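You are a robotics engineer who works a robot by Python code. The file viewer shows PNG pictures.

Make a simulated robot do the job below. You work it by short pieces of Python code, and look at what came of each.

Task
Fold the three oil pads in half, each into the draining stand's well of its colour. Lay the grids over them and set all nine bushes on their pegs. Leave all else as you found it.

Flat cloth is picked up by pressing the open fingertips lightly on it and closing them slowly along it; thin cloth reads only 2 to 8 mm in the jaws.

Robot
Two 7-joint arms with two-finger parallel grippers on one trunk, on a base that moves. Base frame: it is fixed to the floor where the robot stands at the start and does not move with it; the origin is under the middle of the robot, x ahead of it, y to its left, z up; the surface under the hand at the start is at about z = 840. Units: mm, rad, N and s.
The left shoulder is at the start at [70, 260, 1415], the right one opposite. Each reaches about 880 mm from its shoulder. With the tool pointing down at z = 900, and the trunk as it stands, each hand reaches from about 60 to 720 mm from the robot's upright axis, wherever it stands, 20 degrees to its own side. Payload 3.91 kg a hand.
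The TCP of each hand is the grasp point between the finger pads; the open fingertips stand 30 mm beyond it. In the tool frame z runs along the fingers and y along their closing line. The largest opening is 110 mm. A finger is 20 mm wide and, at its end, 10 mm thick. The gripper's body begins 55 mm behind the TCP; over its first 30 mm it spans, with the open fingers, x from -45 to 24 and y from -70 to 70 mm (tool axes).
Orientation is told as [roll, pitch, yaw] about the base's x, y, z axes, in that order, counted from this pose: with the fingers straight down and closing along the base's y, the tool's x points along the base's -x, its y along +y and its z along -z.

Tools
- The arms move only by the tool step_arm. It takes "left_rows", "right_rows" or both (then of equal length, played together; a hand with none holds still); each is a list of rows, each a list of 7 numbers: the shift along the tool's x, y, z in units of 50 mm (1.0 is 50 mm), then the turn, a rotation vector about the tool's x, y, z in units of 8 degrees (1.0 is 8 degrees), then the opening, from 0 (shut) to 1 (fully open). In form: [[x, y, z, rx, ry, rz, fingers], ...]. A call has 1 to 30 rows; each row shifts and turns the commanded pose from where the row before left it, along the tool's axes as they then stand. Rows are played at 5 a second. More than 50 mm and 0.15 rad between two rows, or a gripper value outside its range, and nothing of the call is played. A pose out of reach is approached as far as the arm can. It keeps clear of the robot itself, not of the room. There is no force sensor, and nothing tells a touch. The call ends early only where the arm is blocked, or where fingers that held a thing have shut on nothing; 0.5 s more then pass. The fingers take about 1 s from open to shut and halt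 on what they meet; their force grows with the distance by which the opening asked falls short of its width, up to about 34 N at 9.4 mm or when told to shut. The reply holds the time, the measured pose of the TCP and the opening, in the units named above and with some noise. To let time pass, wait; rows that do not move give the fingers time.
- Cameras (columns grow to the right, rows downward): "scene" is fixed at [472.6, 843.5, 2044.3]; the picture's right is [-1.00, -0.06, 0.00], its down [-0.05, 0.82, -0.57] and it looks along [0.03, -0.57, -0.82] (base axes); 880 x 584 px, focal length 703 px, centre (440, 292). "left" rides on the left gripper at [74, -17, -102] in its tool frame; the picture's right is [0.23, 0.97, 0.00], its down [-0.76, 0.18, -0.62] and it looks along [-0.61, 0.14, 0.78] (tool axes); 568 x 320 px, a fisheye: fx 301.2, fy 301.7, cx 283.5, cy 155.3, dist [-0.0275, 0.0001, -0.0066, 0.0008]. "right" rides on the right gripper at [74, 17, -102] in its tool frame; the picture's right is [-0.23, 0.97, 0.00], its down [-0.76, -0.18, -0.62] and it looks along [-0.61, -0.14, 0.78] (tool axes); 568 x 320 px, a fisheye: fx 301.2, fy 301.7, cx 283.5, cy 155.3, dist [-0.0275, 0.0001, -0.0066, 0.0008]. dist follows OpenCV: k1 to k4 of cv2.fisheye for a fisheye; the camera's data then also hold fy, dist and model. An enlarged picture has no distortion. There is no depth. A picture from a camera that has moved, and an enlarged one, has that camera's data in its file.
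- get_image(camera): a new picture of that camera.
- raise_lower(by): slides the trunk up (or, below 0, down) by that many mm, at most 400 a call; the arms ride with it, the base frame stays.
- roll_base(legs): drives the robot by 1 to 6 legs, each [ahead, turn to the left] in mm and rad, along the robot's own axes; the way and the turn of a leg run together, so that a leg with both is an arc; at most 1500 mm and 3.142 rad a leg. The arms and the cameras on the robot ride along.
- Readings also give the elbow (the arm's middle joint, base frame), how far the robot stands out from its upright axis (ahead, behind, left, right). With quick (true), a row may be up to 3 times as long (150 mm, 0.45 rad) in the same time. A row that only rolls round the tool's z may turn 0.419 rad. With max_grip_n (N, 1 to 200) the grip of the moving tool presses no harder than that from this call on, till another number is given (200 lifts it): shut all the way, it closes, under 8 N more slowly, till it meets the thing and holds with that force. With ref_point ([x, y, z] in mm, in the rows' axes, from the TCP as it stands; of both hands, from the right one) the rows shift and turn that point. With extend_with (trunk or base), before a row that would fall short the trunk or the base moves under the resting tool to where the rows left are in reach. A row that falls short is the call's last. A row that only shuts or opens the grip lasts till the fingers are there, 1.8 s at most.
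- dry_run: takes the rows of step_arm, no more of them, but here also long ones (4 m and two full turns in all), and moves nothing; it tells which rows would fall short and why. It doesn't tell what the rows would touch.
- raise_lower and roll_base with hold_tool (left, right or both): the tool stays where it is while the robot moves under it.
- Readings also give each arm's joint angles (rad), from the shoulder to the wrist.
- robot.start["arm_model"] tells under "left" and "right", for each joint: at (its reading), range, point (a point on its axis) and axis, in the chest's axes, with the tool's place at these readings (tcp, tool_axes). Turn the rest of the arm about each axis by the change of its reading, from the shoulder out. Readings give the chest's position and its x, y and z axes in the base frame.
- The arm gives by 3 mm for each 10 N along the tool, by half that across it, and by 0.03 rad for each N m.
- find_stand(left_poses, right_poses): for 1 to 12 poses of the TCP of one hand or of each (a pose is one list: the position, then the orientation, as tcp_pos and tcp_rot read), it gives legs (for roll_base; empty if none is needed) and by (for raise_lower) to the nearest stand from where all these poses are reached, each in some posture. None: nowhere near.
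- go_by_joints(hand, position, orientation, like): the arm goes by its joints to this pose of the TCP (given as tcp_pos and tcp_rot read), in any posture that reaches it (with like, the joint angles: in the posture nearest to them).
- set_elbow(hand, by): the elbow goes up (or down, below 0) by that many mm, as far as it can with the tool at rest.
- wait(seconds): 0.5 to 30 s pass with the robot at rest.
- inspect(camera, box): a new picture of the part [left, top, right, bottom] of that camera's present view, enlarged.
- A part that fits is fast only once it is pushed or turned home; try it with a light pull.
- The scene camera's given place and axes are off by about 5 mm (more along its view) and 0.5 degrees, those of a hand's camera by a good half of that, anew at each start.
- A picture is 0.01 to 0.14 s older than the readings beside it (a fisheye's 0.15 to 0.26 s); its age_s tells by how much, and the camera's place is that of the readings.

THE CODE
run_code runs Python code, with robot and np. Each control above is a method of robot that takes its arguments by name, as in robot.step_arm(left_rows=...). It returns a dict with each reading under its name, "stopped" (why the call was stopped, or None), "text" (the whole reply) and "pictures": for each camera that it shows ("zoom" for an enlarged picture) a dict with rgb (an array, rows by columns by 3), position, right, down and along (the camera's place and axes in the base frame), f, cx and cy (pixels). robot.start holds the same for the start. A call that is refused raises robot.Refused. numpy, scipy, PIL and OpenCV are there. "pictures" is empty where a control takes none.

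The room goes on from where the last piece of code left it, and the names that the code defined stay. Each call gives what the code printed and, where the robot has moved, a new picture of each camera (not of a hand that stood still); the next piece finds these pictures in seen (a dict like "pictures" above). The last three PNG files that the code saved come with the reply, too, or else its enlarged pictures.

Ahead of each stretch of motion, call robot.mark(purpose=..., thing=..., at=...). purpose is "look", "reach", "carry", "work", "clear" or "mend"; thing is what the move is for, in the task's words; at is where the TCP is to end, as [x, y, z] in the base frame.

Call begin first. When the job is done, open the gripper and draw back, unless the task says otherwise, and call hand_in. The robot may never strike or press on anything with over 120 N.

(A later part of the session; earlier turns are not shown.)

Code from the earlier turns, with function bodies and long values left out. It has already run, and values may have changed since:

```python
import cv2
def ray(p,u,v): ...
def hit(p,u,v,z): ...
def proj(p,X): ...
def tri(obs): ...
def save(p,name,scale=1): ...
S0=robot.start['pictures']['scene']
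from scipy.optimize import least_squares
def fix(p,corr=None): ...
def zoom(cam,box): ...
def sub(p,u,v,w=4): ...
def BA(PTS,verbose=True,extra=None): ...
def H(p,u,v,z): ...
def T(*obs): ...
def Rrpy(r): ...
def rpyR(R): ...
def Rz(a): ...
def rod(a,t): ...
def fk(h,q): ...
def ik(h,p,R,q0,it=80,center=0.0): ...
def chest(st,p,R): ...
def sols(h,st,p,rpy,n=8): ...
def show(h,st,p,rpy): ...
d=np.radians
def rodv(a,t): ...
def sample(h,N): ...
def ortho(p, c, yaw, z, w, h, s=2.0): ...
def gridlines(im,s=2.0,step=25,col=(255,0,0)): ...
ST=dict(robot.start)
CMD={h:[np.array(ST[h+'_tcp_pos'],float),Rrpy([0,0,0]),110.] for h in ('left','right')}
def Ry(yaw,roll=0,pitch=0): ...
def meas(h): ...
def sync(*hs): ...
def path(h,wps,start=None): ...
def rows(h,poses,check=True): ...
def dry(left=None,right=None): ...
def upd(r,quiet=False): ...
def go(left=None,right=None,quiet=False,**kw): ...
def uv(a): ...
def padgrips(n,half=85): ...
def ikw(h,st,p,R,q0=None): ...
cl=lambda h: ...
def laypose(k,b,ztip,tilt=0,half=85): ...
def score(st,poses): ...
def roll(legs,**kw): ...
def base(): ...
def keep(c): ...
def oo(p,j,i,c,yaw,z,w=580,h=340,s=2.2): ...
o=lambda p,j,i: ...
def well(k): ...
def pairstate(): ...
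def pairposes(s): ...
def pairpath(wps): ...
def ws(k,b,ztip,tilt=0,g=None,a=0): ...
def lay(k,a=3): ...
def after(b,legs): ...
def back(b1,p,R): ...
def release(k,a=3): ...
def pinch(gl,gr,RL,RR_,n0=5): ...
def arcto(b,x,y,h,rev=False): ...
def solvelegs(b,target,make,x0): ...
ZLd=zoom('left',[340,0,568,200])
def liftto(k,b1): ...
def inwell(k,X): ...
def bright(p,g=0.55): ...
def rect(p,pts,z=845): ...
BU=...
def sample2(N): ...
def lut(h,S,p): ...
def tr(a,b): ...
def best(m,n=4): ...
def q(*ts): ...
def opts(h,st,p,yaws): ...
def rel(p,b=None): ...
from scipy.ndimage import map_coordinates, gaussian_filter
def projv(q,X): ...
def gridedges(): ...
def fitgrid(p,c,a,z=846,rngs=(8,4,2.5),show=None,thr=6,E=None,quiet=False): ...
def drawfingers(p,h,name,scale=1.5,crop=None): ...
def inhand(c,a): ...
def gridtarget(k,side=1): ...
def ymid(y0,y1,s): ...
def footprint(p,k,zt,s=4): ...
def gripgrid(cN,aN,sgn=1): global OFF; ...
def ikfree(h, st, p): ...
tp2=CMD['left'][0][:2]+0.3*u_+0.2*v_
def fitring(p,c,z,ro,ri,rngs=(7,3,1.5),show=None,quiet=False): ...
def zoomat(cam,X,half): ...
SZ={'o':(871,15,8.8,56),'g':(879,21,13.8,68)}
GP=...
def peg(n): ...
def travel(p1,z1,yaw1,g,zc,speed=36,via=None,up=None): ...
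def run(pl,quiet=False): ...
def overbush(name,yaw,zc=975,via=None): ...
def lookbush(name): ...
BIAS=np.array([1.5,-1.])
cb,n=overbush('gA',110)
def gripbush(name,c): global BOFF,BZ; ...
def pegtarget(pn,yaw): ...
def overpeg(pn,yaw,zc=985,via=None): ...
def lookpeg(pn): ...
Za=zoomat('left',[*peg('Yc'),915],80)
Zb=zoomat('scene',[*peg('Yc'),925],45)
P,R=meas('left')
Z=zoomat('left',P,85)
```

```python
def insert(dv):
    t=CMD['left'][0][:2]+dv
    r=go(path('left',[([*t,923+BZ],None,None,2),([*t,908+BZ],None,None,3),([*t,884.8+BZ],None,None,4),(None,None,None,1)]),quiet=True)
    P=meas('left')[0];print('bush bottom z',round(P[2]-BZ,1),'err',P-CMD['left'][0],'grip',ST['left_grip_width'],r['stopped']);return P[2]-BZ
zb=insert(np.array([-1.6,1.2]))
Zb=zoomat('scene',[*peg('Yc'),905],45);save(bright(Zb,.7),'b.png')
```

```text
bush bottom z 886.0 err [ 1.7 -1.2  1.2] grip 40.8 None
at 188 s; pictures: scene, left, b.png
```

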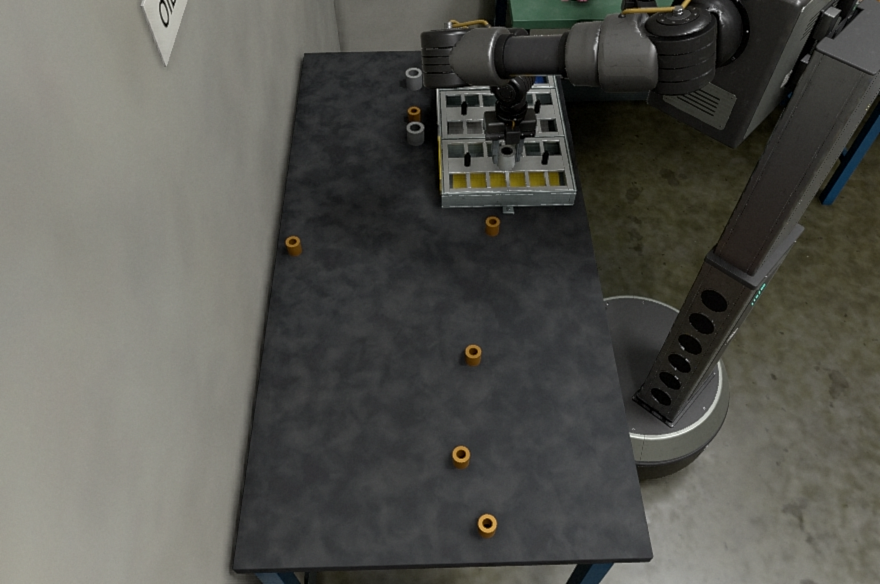

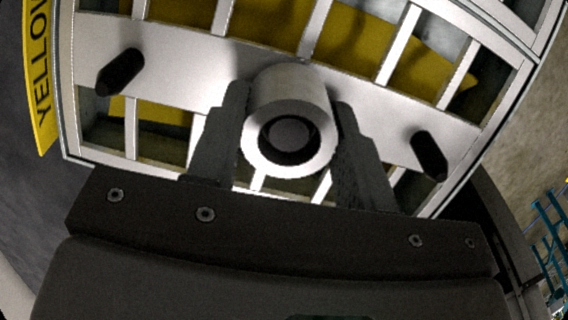

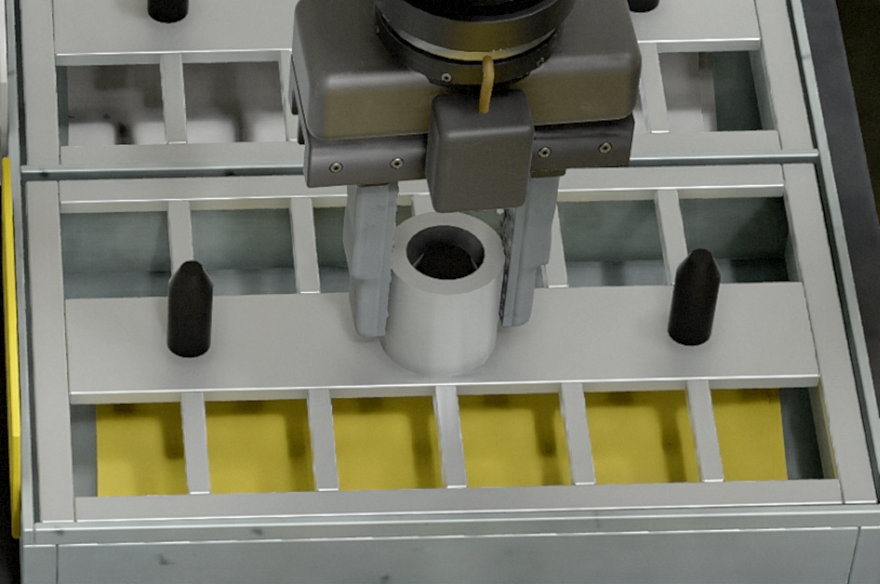

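```python
SZ['g']=(880,20.6,13.6,68);SZ['o']=(871.5,15,8.8,56)
_travel=travel
def travel(*a,**k):
    pl=_travel(*a,**k);return pl+[pl[-1]]
def letgo(g):
    P=meas('left')[0];robot.mark(purpose='clear',thing='bush',at=[float(P[0]),float(P[1]),975.])
    go(path('left',[([*CMD['left'][0][:2],CMD['left'][0][2]+1],None,g,1)]),quiet=True)
for nm,y in (('oA',150),('oB',170),('oC',170)): opts('left',base(),[*BU[nm],880],[y])
letgo(66)
cb,n=overbush('oA',150,zc=980,via=[490,-90])
```

```text
left [462. 149. 880.] 150 [0.31, 1.52, -1.58, 1.78, -0.31, -0.24, -1.34] e 0 mg 0.74 elb [ 440.  227. 1368.]
left [474. 359. 880.] 170 [-0.11, 1.48, -1.63, 1.16, 0.18, 0.31, -1.0] e 0 mg 0.93 elb [ 421.  240. 1352.]
left [424. 476. 880.] 170 [-0.6, 1.17, -1.33, 0.47, 0.5, 0.69, -0.83] e 0 mg 0.43 elb [ 332.  265. 1267.]
31 rows
left [462.8 147.8 923.5] rot [ -0.11   0.4  150.29] grip 56.8 err [-0.85 -0.36  0.  ] q [ 1.02  1.64 -2.19  1.9  -0.41 -0.27 -1.34] elb [422.0, 246.0, 1401.0]
right [ 109.3 -697.8 1010. ] rot [-0.17 -0.11  5.9 ] grip 55.5 err [ 0.6 -1.5 -1. ] q [ 1.56  0.72 -2.15  2.06 -1.04 -0.28  2.06] elb [-44.0, -828.0, 1396.0]
t 195.2 base [-25.0, -214.1, -0.681] chest [-26.1, -214.1, 1415.2]
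ring [462.8, 148.7, 15.0, 8.8] inl 144
off [0.  0.9]
at 195 s; pictures: scene, left, ring.png
```

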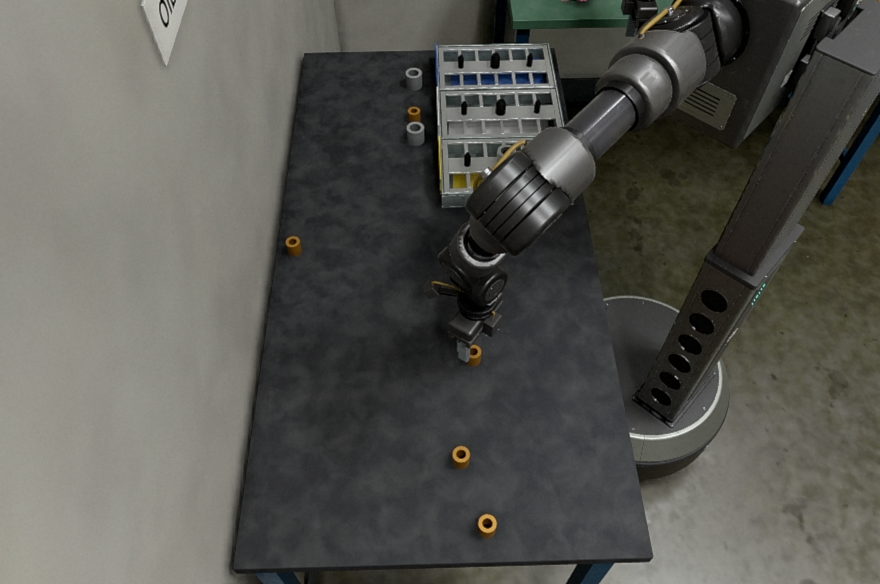

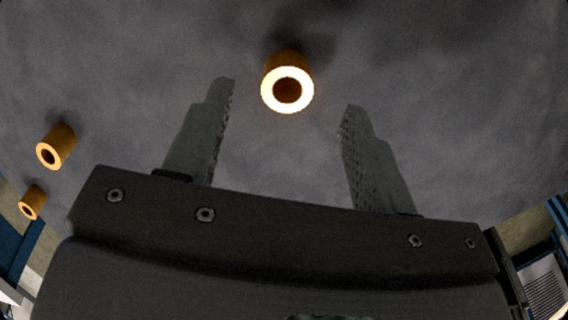

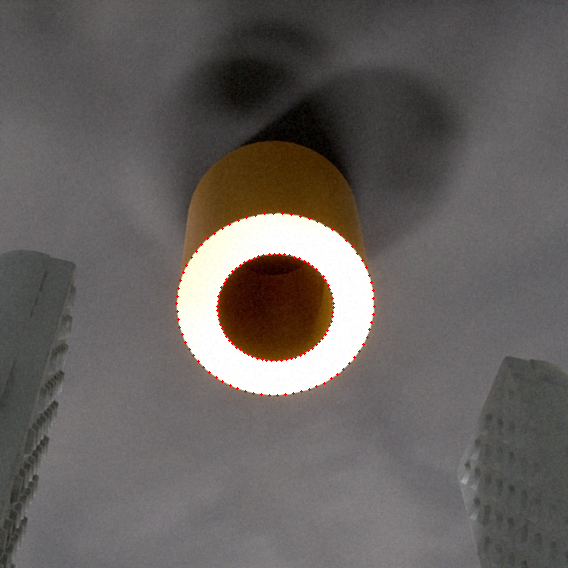

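```python
def place(pn,yaw,via=None,zc=985):
    dv=overpeg(pn,yaw,via=via,zc=zc)
    assert np.linalg.norm(dv)<4.5,dv
    zb=insert(dv)
    Zb=zoomat('scene',[*peg(pn),905],45);save(bright(Zb,.7),'b.png');return zb
gripbush('oA',cb)
zb=place('Wn',110,via=[480,-170])
```

```text
ring [463.7, 148.1, 14.8, 8.7] inl 144
ring [463.1, 149.0, 15.0, 8.8] inl 130
in hand [ 0.  -0.6] z 40.1 grip 28.5
35 rows
left [ 335.9 -541.1  969.1] rot [  0.29  -0.11 110.29] grip 28.5 err [-0.1  -0.62  0.  ] q [ 1.35 -0.13 -1.92  1.23 -1.19 -0.09 -0.73] elb [424.0, -341.9, 1325.0]
right [ 109.3 -698.2 1009.8] rot [-0.17 -0.11  5.9 ] grip 55.5 err [ 0.6 -1.9 -1.2] q [ 1.56  0.72 -2.15  2.06 -1.04 -0.28  2.06] elb [-44.0, -828.0, 1395.9]
t 205.2 base [-25.0, -214.1, -0.681] chest [-26.1, -214.6, 1415.3]
grid [425.5, -531.4] yaw 5.51 inl 161 / 167 ends 25 rms 0.33
peg [ 335.9 -540.1] stored [ 336.  -540.5] bush bottom [ 336.3 -540.9  929. ] diff [-0.4  0.8]
bush bottom z 885.7 err [ 0.3 -0.7  0.9] grip 28.5 None
at 207 s; pictures: scene, left, ring.png, b.png
```

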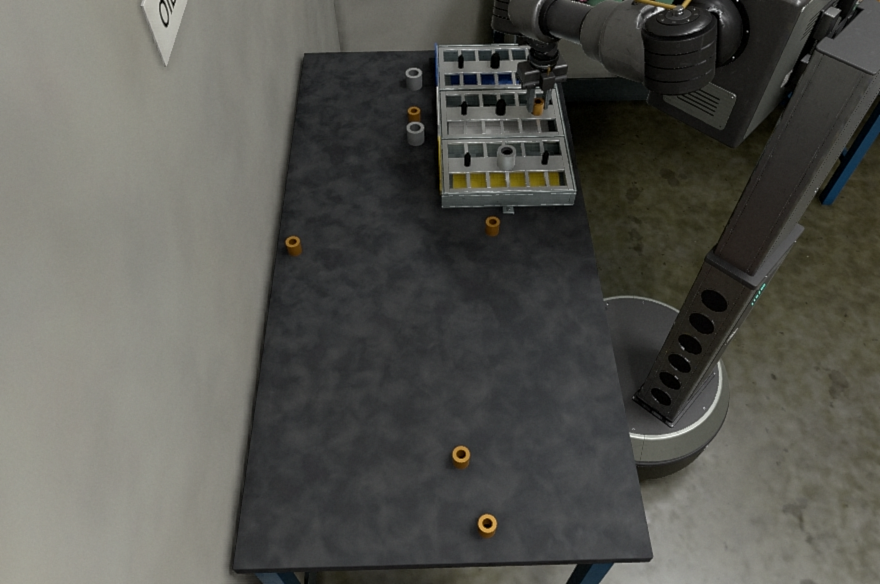

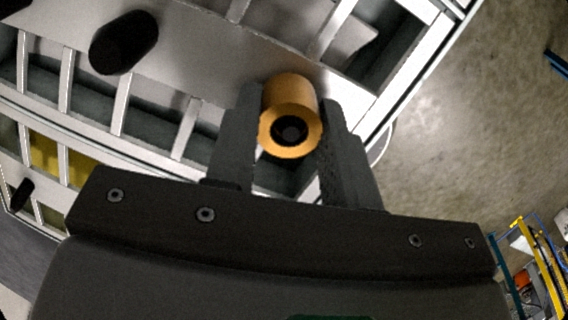

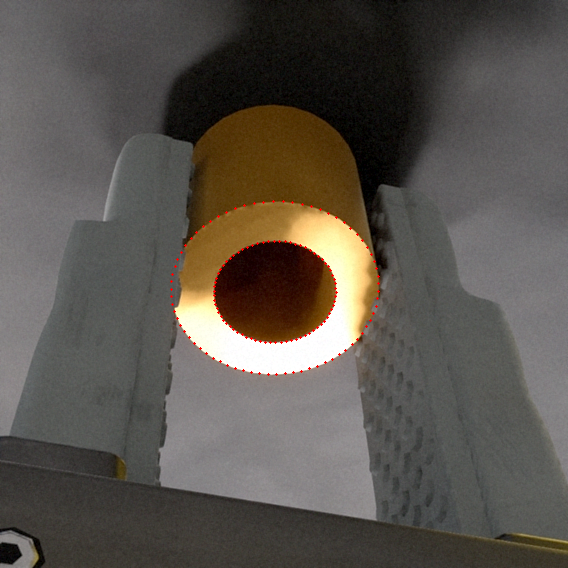

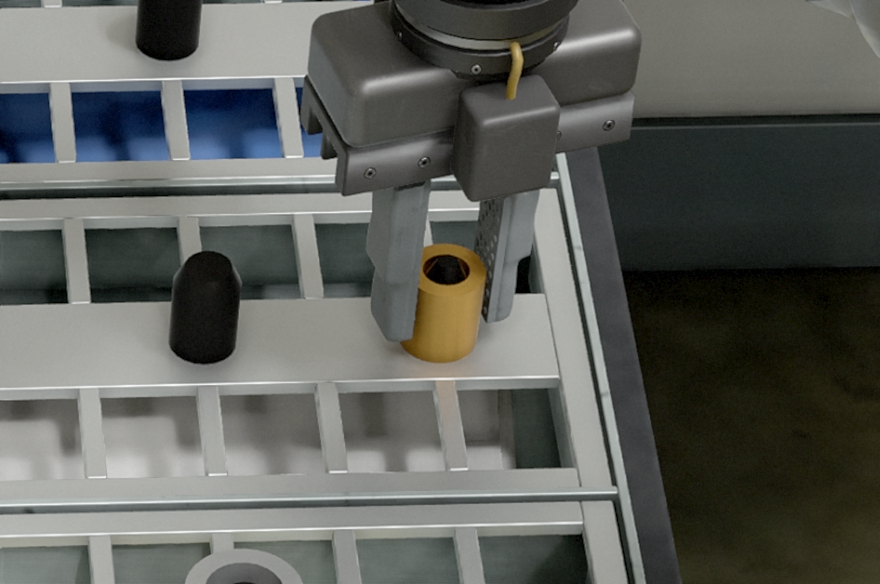

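```python
def run(pl,quiet=False):
    parts=[pl] if len(pl)<=30 else [pl[:max(len(pl)-30,4)],pl[max(len(pl)-30,4):]]
    for i,p_ in enumerate(parts):
        t=robot.dry_run(left_rows=rows('left',p_))['text'];assert 'every row' in t,t
        r=go(p_,quiet=True);assert not r['stopped']
    print('at',meas('left')[0],'q',np.round(ST['left_joint angles'],2).tolist(),'t',ST['time'])
def travel(p1,z1,yaw1,g,zc,via=None,up=None,speed=46):
    """up, over at height zc on a smooth curve, down to z1; resampled at an even pace"""
    p0=CMD['left'][0];y0=rpyR(CMD['left'][1])[2];g0=CMD['left'][2];p1=np.array(p1,float);zu=max(up or zc-18,p0[2])
    s=np.linspace(0,1,200)[:,None];A,B=p0[:2],p1
    C=(A+B)/2 if via is None else 2*np.array(via,float)-(A+B)/2
    xy=(1-s)**2*A+2*s*(1-s)*C+s**2*B;dl=np.r_[0,np.cumsum(np.linalg.norm(np.diff(xy,axis=0),axis=1))];L=dl[-1]
    zd=max(z1,zc-22);rr=min(45,L/2.2)
    z=np.where(dl<rr,zu+(zc-zu)*np.sqrt(np.clip(1-(1-dl/rr)**2,0,1)),np.where(dl>L-rr,zd+(zc-zd)*np.sqrt(np.clip(1-(1-(L-dl)/rr)**2,0,1)),zc))
    P=np.vstack([np.linspace(p0,[*A,zu],20)[:-1],np.c_[xy,z],np.linspace([*B,zd],[*B,z1],20)[1:]]);F=np.r_[np.zeros(19),dl/L,np.ones(19)]
    ds=np.linalg.norm(np.diff(P,axis=0),axis=1);S_=np.r_[0,np.cumsum(ds)];dy=(yaw1-y0+np.pi)%(2*np.pi)-np.pi
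    vmax=min(speed,0.14*L/max(abs(dy),1e-3));mid=(S_[1:]+S_[:-1])/2
    v=np.minimum(vmax,np.minimum(np.sqrt(10**2+2*5.5*mid),np.sqrt(6**2+2*5.5*(S_[-1]-mid))))
    T_=np.r_[0,np.cumsum(ds/v)]+1e-9*np.arange(len(S_));n=int(np.ceil(T_[-1]));tt=np.arange(1,n+1)*T_[-1]/n;out=[]
    for t in tt:
        f=np.interp(t,T_,F);out.append((np.array([np.interp(t,T_,P[:,i]) for i in range(3)]),Ry(y0+dy*f),g0+(g-g0)*min(1,2*f)))
    return out+[out[-1]]*2
letgo(54)
cb,n=overbush('oB',165,zc=980,via=[490,-100]);assert n>100
gripbush('oB',cb)
zb=place('Yn',115,via=[490,-40])
```

```text
30 rows
at [474.6 358.4 923.8] q [0.96, 1.64, -2.58, 1.31, 0.04, 0.31, -1.19] t 214.9
ring [474.4, 359.9, 15.0, 8.8] inl 144
off [-0.2  1.5]
ring [476.4, 359.2, 14.6, 8.6] inl 144
ring [475.2, 359.6, 15.0, 8.8] inl 136
in hand [-0.  -0.5] z 39.9 grip 29.2
27 rows
at [ 318.7 -362.6  968.9] q [1.37, 0.19, -2.04, 1.99, -1.18, -0.39, -0.25] t 222.7
grid [408.9, -353.8] yaw 5.49 inl 127 / 130 ends 26 rms 0.29
peg [ 319.3 -362.4] stored [ 319.2 -362.6] bush bottom [ 319.3 -362.4  929. ] diff [0.  0.1]
bush bottom z 885.9 err [-0.3 -0.3  1.1] grip 29.2 None
at 225 s; pictures: scene, left, ring.png, b.png
```

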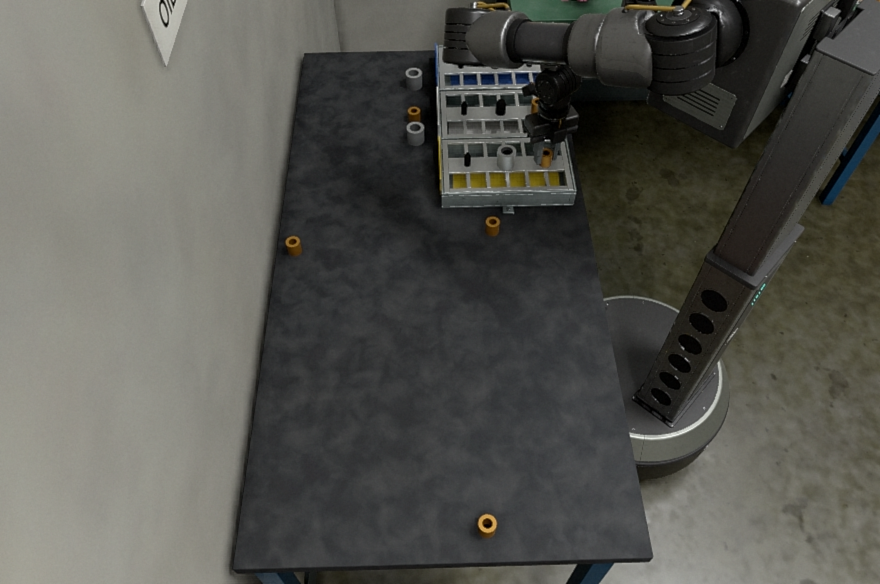

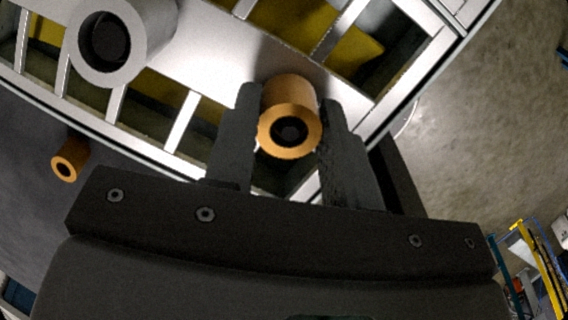

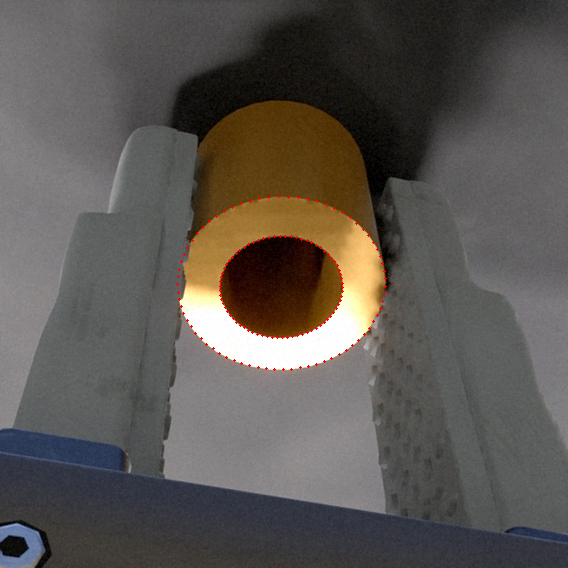

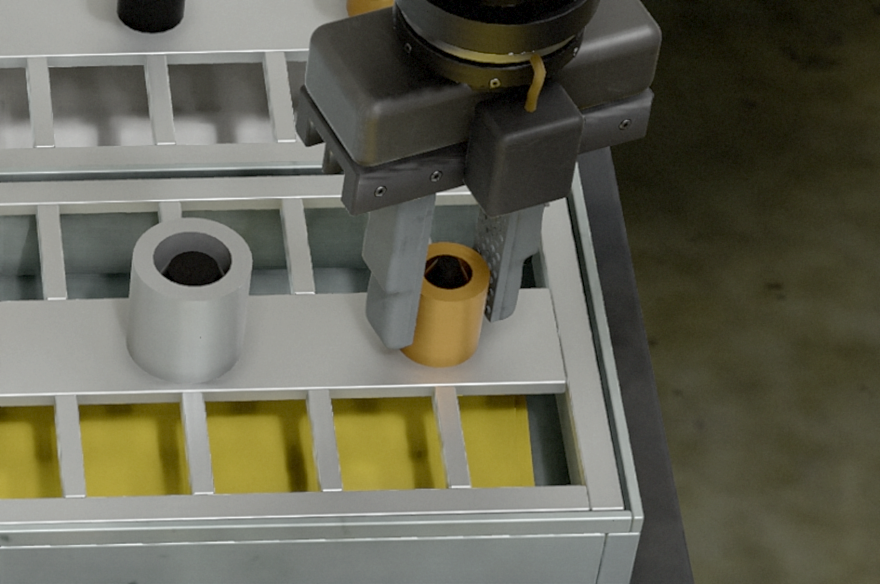

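```python
c=BU['oC']+[1,0]
pl=travel(c,923,d(165),56,980,via=[490,0]);print(len(pl))
test=pl[1:-2:2]+[pl[-1]]+[(np.array([*c,z]),pl[-1][1],56) for z in (905,890,878)]
print(robot.dry_run(left_rows=rows('left',test,False))['text'])
```

```text
30
every row is in reach
at 225 s; pictures: scene
```

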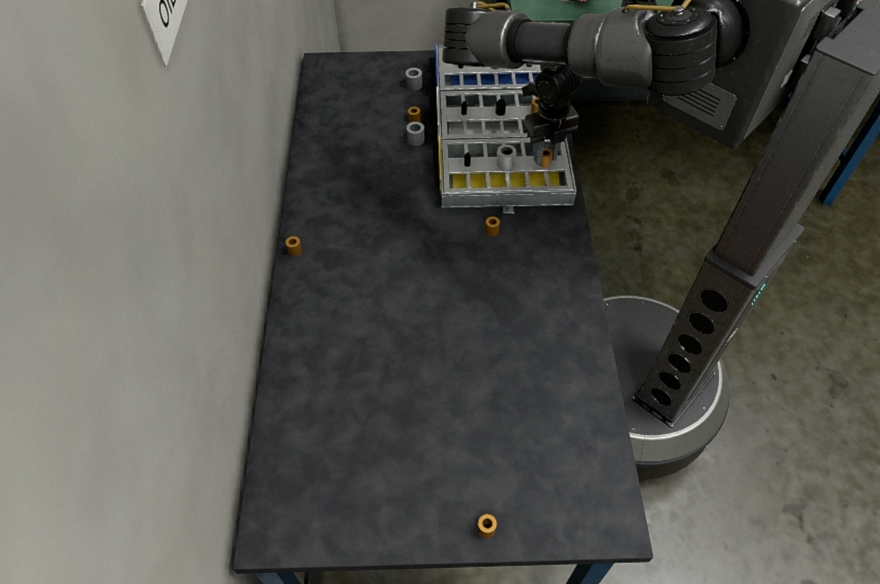

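```python
letgo(54)
cb,n=overbush('oC',165,zc=980,via=[490,0]);assert n>100
gripbush('oC',cb)
zb=place('Yf',115,via=[505,50])
```

```text
29 rows
at [425.2 475.3 922.9] q [-0.51, 1.24, -1.96, 0.44, 0.99, 0.42, -0.42] t 233.0
ring [425.2, 477.6, 15.0, 8.8] inl 144
off [0.  2.3]
ring [425.5, 477.3, 14.8, 8.7] inl 144
ring [424.5, 478.1, 14.9, 8.8] inl 132
in hand [-0.9 -0.9] z 40.7 grip 29.0
28 rows
at [ 499.  -346.   967.8] q [1.32, 0.52, -1.83, 1.63, -1.2, -0.24, -0.93] t 241.3
grid [409.7, -352.6] yaw 5.66 inl 160 / 163 ends 68 rms 0.27
peg [ 499.2 -343.7] stored [ 498.4 -345.2] bush bottom [ 499.3 -344.8  927.1] diff [-0.1  1.1]
bush bottom z 886.1 err [ 0.4 -0.4  1.3] grip 29.0 None
at 244 s; pictures: scene, left, ring.png, b.png
```

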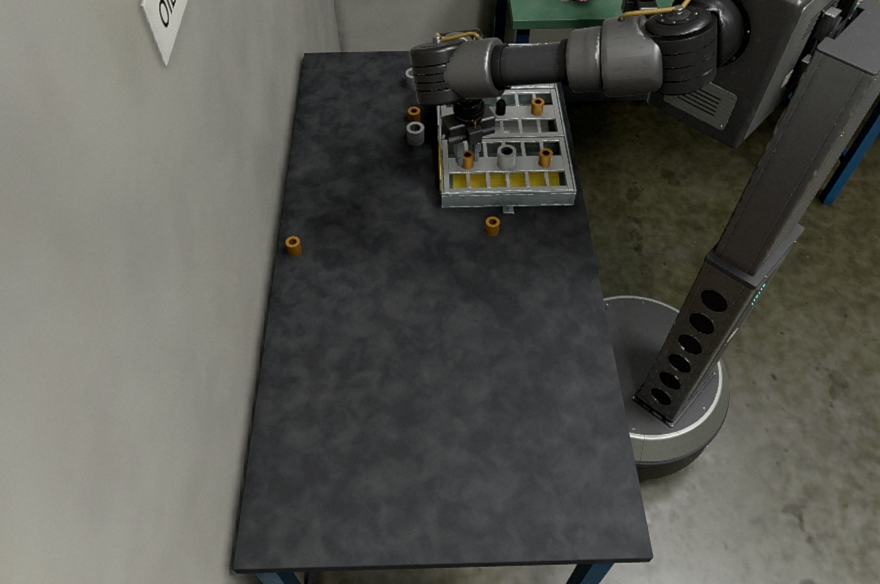

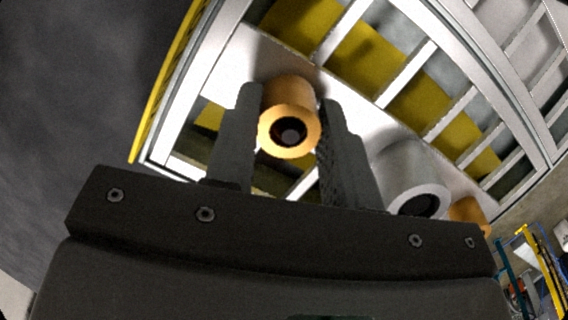

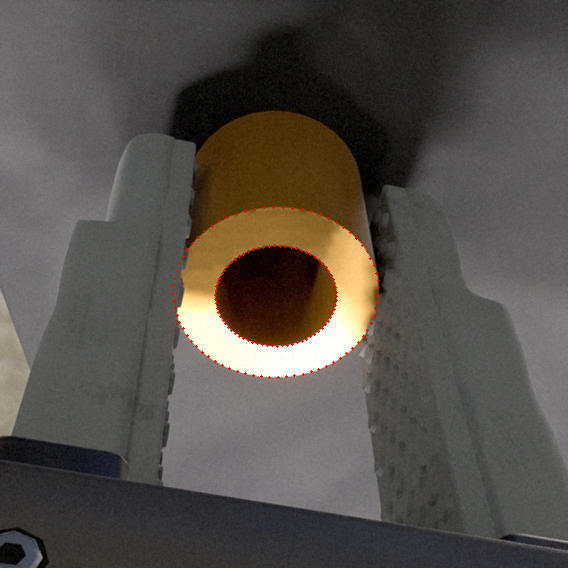

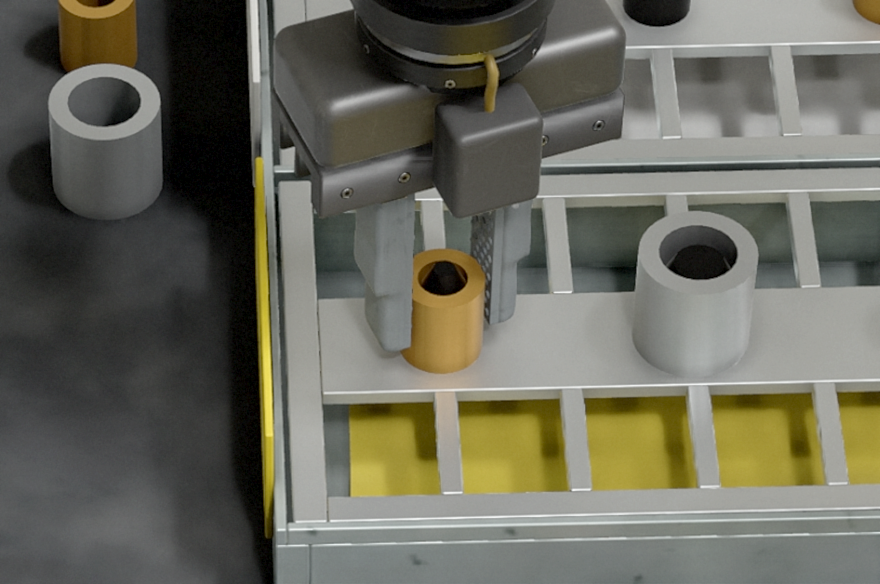

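```python
Zw=zoom('scene',[280,0,400,80]);save(bright(Zw,1.0),'a.png')
def vline(p,a,b):
    q_=fix(p);d1,d2=ray(q_,*a),ray(q_,*b);return q_['position'][:2],d1[:2]/np.linalg.norm(d1[:2]),d2[:2]/np.linalg.norm(d2[:2])
o1,d1,d1b=vline(S0,(336,4),(340,48));o2,d2,d2b=vline(ZLd,(375,407),(560,460))
print(np.degrees([np.arctan2(x[1],x[0]) for x in (d1,d1b,d2,d2b)]).round(2).tolist())
t=np.linalg.solve(np.c_[d1+d1b,-(d2+d2b)],o2-o1);corner=o1+t[0]*(d1+d1b);print('room corner',corner)
e0,e1=H(S0,304,53,840)[:2],H(S0,236,563,840)[:2];e=(e1-e0)/np.linalg.norm(e1-e0);nrm=np.array([e[1],-e[0]])
print('table dir',np.degrees(np.arctan2(e[1],e[0])),'wall beyond table edge',(corner-e0)@nrm,'bush to edge',(e0-BU['oE'])@nrm)
T3={**{k:(BU[k],(879,975)) for k in ('oE','oF','gB','gC')},**{k:(peg(k),(924,985)) for k in ('Wf','Wc','Bn','Bc','Bf')}}
for lg in ([170,-12],[190,-16],[170,-22],[200,-20]):
    st_=after(base(),[[lg[0],d(lg[1])]]);print(lg,np.round(st_[:2]),{k:round(float(min(ikfree('left',st_,np.array([*p,z]))[0] for z in zs)),2) for k,(p,zs) in T3.items()})
```

```text
[-76.66, -76.48, -65.2, -65.41]
room corner [ 1043.3 -1542.7]
table dir 95.71556833077452 wall beyond table edge -1.7972486941365757 bush to edge 39.177725143435126
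[170, -12] [  93. -334.] {'oE': 0.53, 'oF': 0.32, 'gB': 0.31, 'gC': 0.16, 'Wf': 0.29, 'Wc': 0.28, 'Bn': 0.24, 'Bc': 0.29, 'Bf': 0.3}
[190, -16] [ 103. -353.] {'oE': 0.64, 'oF': 0.32, 'gB': 0.31, 'gC': 0.32, 'Wf': 0.28, 'Wc': 0.27, 'Bn': 0.28, 'Bc': 0.3, 'Bf': 0.31}
[170, -22] [  82. -344.] {'oE': 0.56, 'oF': 0.33, 'gB': 0.34, 'gC': 0.32, 'Wf': 0.28, 'Wc': 0.26, 'Bn': 0.3, 'Bc': 0.31, 'Bf': 0.31}
[200, -20] [ 104. -365.] {'oE': 0.66, 'oF': 0.32, 'gB': 0.32, 'gC': 0.32, 'Wf': 0.27, 'Wc': 0.23, 'Bn': 0.29, 'Bc': 0.3, 'Bf': 0.31}
at 244 s; pictures: a.png
```

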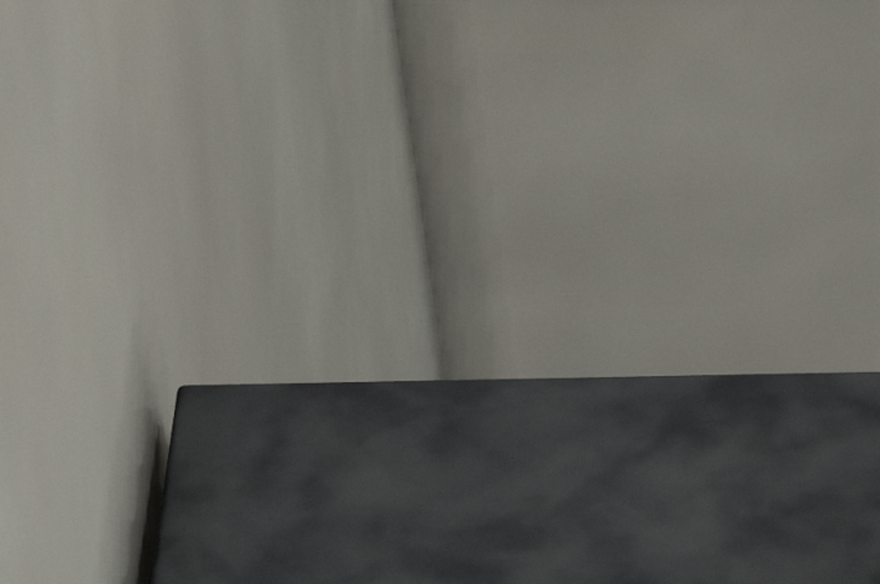

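```python
letgo(54)
cb,n=overbush('oD',115,zc=980);assert n>100
gripbush('oD',cb)
legs=[[185,d(-18)]];b1=after(base(),legs);print(b1)
tp=pegtarget('Wf',d(110));pb,Rb=back(b1,[*tp,985],Ry(d(110)));print(pb,np.degrees(rpyR(Rb)))
```

```text
14 rows
at [ 435.4 -185.1  922.8] q [1.12, 0.86, -1.89, 2.04, -1.08, -0.55, -0.93] t 247.4
ring [434.7, -185.6, 14.9, 8.8] inl 144
off [-0.7 -0.5]
ring [434.5, -187.4, 14.8, 8.7] inl 144
ring [434.4, -185.5, 14.9, 8.8] inl 131
in hand [-0.9 -0.8] z 39.5 grip 28.5
(96.9875528790181, -351.21097251644574, -0.9947878207116246, 1415.8)
[ 425.2 -249.4  985. ] [  0.   0. 128.]
at 250 s; pictures: scene, left, ring.png
```

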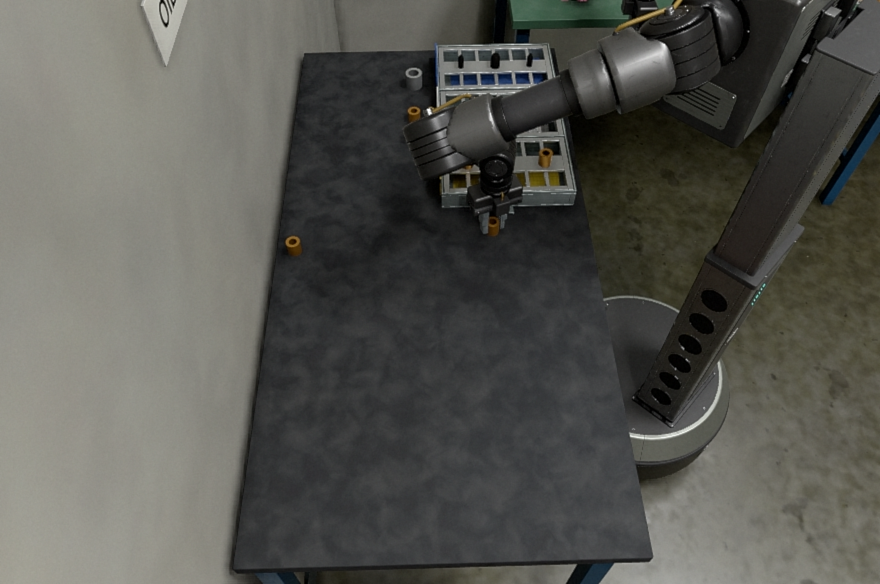

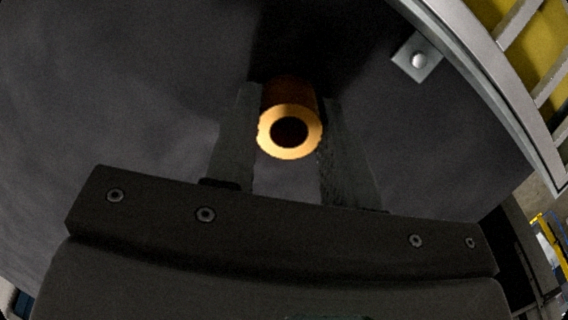

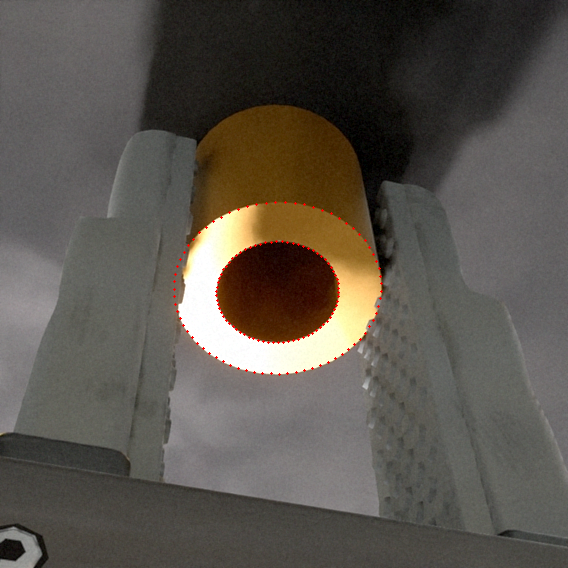

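```python
robot.mark(purpose='carry',thing='bush',at=[*map(float,tp),float(885.5+BZ)])
p0=CMD['left'][0]
run(path('left',[([*p0[:2],945],None,None,4),([pb[0],pb[1],986],Rb,None,4)]))
r=roll(legs);sync()
tp=pegtarget('Wf',rpyR(CMD['left'][1])[2])
run(path('left',[([*tp,929+BZ],Ry(rpyR(CMD['left'][1])[2]),None,4),(None,None,None,2)]))
dv=lookpeg('Wf');assert np.linalg.norm(dv)<4.5
zb=insert(dv)
Zb=zoomat('scene',[*peg('Wf'),905],60);save(bright(Zb,.7),'b.png')
```

```text
at [ 425.  -250.1  985.4] q [1.33, 0.68, -1.92, 2.12, -1.23, -0.42, -0.41] t 252.1
left [ 512.7 -529.9  986.3] rot [  0.11  -0.11 108.8 ] grip 28.5 err [-0.12 -0.94  0.3 ] q [ 1.33  0.69 -1.92  2.12 -1.23 -0.41 -0.41] elb [698.0, -410.0, 1331.0]
right [  69.6 -852.7 1010.3] rot [ -0.23  -0.11 -12.89] grip 55.5 err [ 0.07 -2.28 -0.7 ] q [ 1.56  0.72 -2.15  2.06 -1.04 -0.28  2.06] elb [-118.0, -928.0, 1396.0]
t 254.3 base [97.2, -351.7, -1.008] chest [96.9, -350.6, 1415.6]
[]
at [ 515.7 -524.8  968. ] q [1.29, 0.7, -1.93, 2.09, -1.19, -0.45, -0.47] t 255.8
grid [426.3, -531.0] yaw 5.60 inl 189 / 209 ends 72 rms 0.26
peg [ 515.9 -522.2] stored [ 515.2 -523.3] bush bottom [ 516.  -523.6  928.5] diff [-0.1  1.4]
bush bottom z 886.0 err [ 0.5 -0.8  1.2] grip 28.5 None
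at 258 s; pictures: scene, right, left, b.png
```

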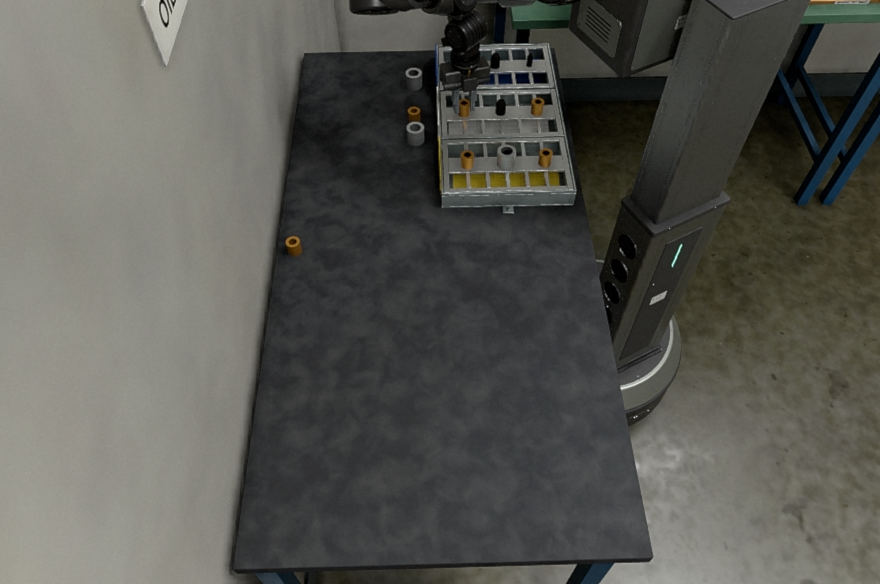

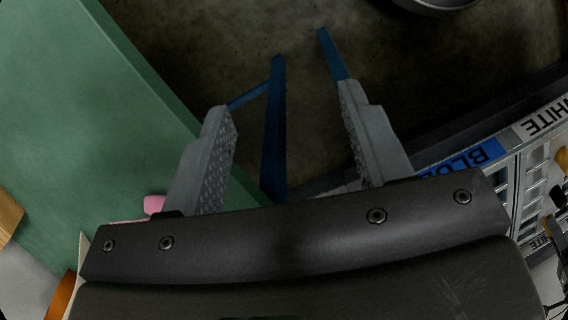

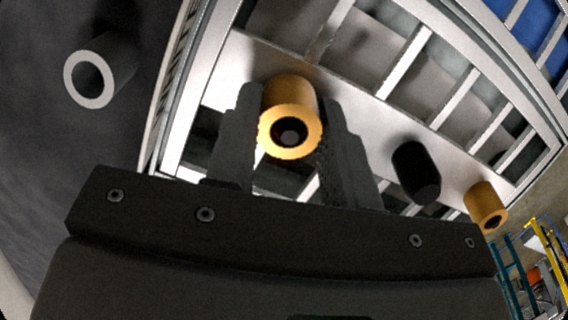

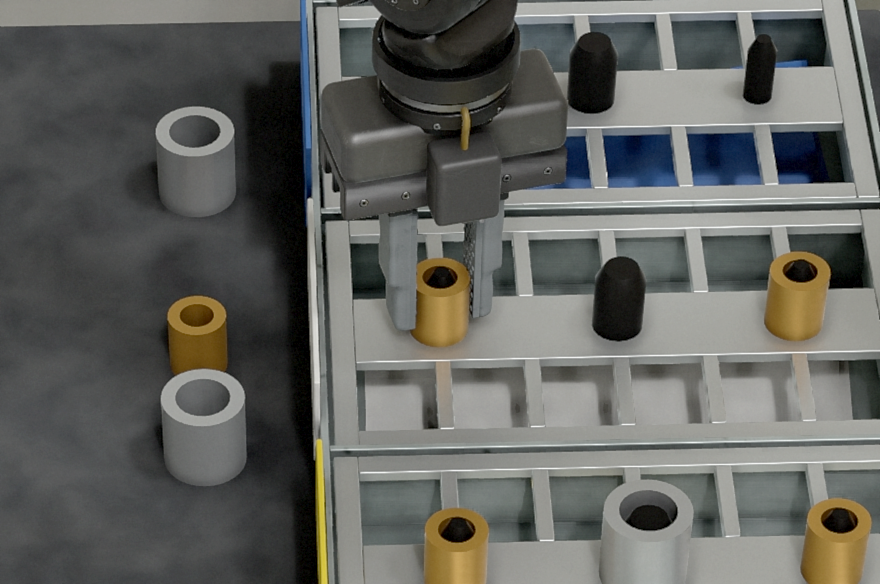

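```python
BIAS=np.array([2.5,-1.5])
letgo(54)
cb,n=overbush('oF',150,zc=980);assert n>100
gripbush('oF',cb)
zb=place('Bn',120)
```

```text
13 rows
at [ 642.5 -541.3  923.9] q [1.22, 0.83, -1.86, 1.66, -1.04, -0.28, -0.3] t 261.5
ring [641.9, -540.3, 15.0, 8.8] inl 144
off [-0.6  1. ]
ring [643.3, -540.2, 14.7, 8.7] inl 144
ring [641.7, -540.3, 14.9, 8.8] inl 128
in hand [-0.6 -0.7] z 39.3 grip 28.5
18 rows
at [ 354.5 -721.5  968.8] q [1.34, 0.02, -1.89, 1.52, -1.23, -0.22, -0.12] t 267.7
grid [444.4, -711.6] yaw 5.41 inl 127 / 127 ends 24 rms 0.27
peg [ 354.8 -720.1] stored [ 353.7 -721.1] bush bottom [ 354.7 -720.8  929.5] diff [0.1 0.8]
bush bottom z 886.1 err [ 0.1 -0.3  1.3] grip 28.5 None
at 270 s; pictures: scene, left, ring.png, b.png
```

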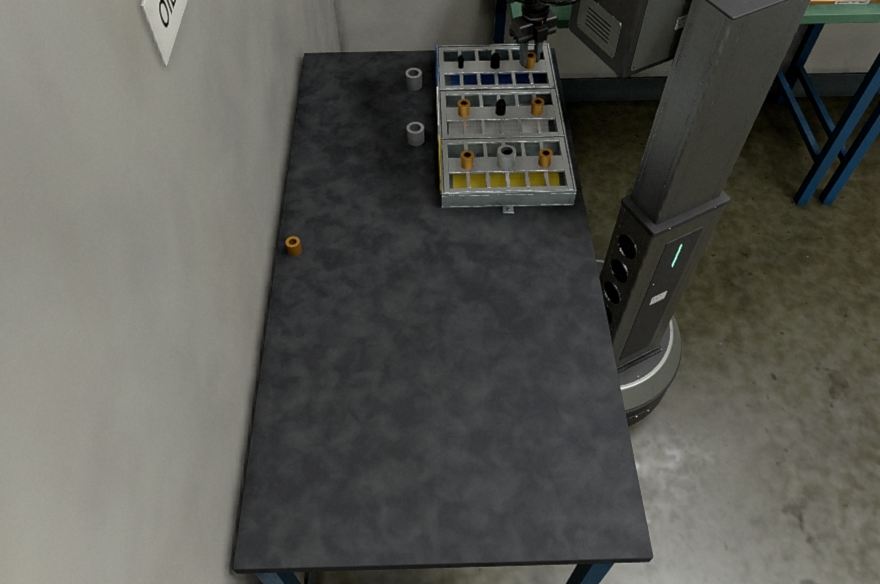

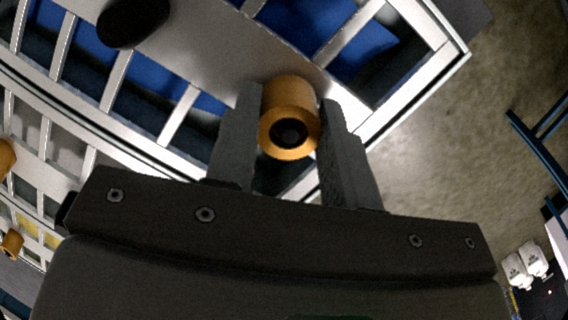

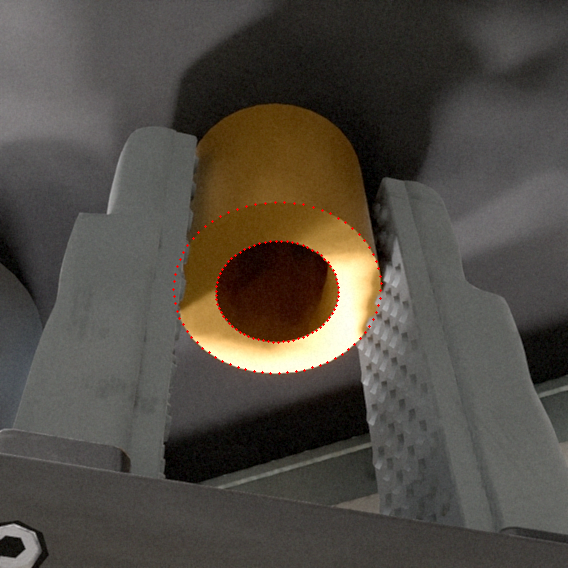

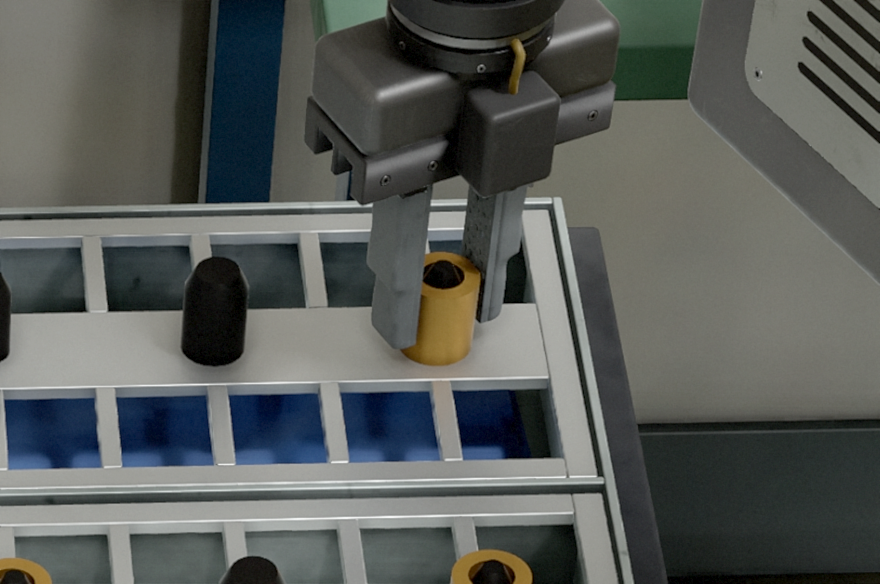

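```python
letgo(54)
cb,n=overbush('gC',160,zc=980);assert n>100
gripbush('gC',cb)
zb=place('Bc',145)
```

```text
17 rows
at [ 656.  -678.8  931.7] q [1.3, 0.48, -1.89, 1.14, -1.07, -0.03, -0.22] t 274.1
ring [655.7, -678.3, 20.8, 13.7] inl 144
off [-0.3  0.5]
ring [656.2, -678.7, 20.7, 13.6] inl 138
ring [656.3, -678.3, 20.7, 13.7] inl 135
in hand [ 0.2 -0.9] z 40.0 grip 41.5
15 rows
at [ 442.7 -711.6  968.7] q [1.33, 0.22, -1.86, 1.53, -1.23, -0.22, 0.13] t 280.1
grid [443.8, -711.0] yaw 5.50 inl 160 / 173 ends 32 rms 0.29
peg [ 443.8 -711. ] stored [ 443.3 -712.6] bush bottom [ 443.6 -711.2  928.7] diff [0.2 0.1]
bush bottom z 886.1 err [-0.1  0.4  1.3] grip 41.5 None
at 282 s; pictures: scene, left, ring.png, b.png
```

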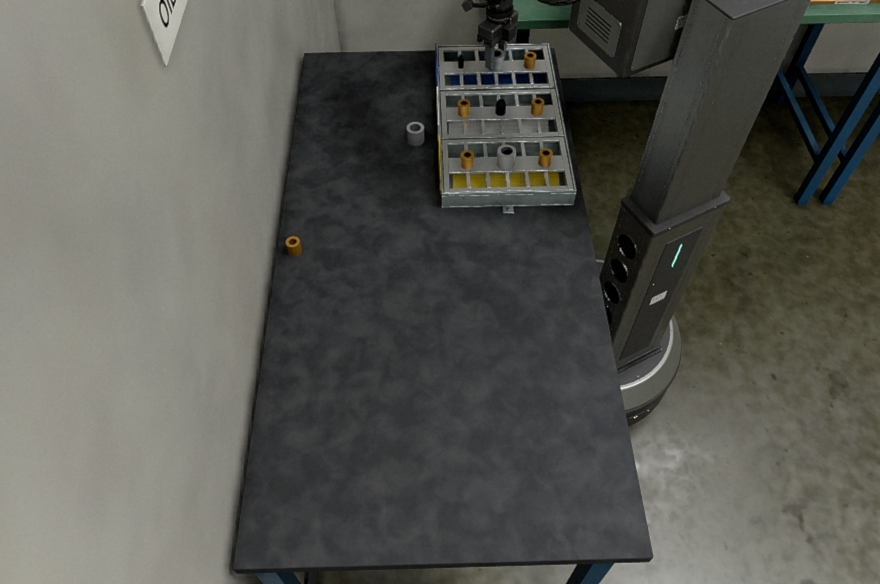

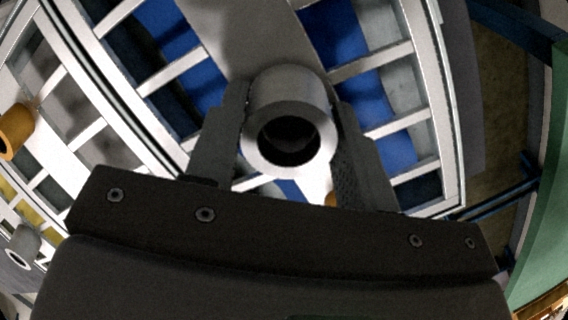

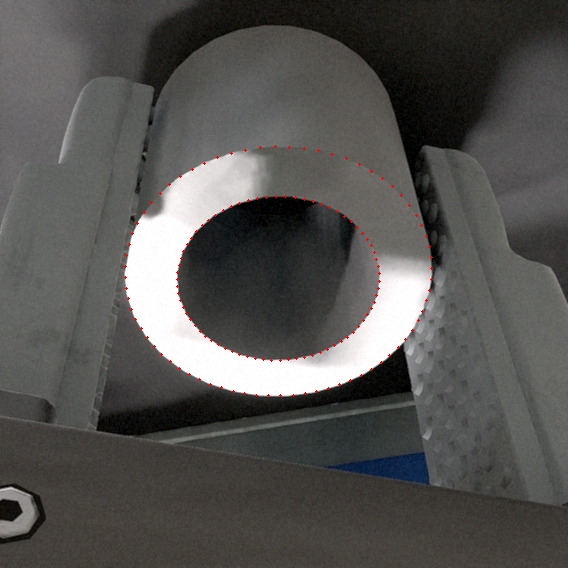

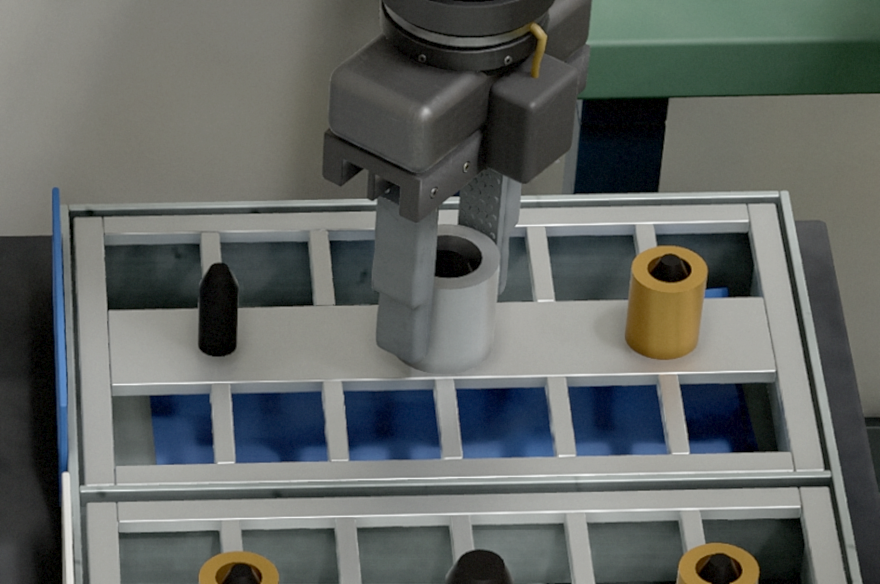

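```python
letgo(66)
cb,n=overbush('gB',185,zc=980);assert n>100
gripbush('gB',cb)
zb=place('Wc',195,zc=980)
```

```text
17 rows
at [ 633.3 -469.8  931.2] q [1.18, 1.0, -1.87, 1.87, -1.01, -0.38, 0.31] t 286.7
ring [632.9, -468.8, 20.8, 13.7] inl 144
off [-0.4  1. ]
ring [632.6, -468.9, 20.8, 13.7] inl 144
ring [633.0, -468.8, 20.8, 13.7] inl 133
in hand [ 0.1 -0.4] z 40.1 grip 41.0
15 rows
at [ 425.  -533.   971.1] q [1.31, 0.42, -2.02, 2.18, -1.24, -0.51, 1.44] t 292.9
grid [426.5, -530.3] yaw 5.75 inl 159 / 159 ends 20 rms 0.28
peg [ 426.5 -530.3] stored [ 425.6 -531.9] bush bottom [ 425.1 -532.4  931. ] diff [1.5 2.2]
bush bottom z 886.4 err [-0.4 -0.6  1.6] grip 41.0 None
at 295 s; pictures: scene, left, ring.png, b.png
```

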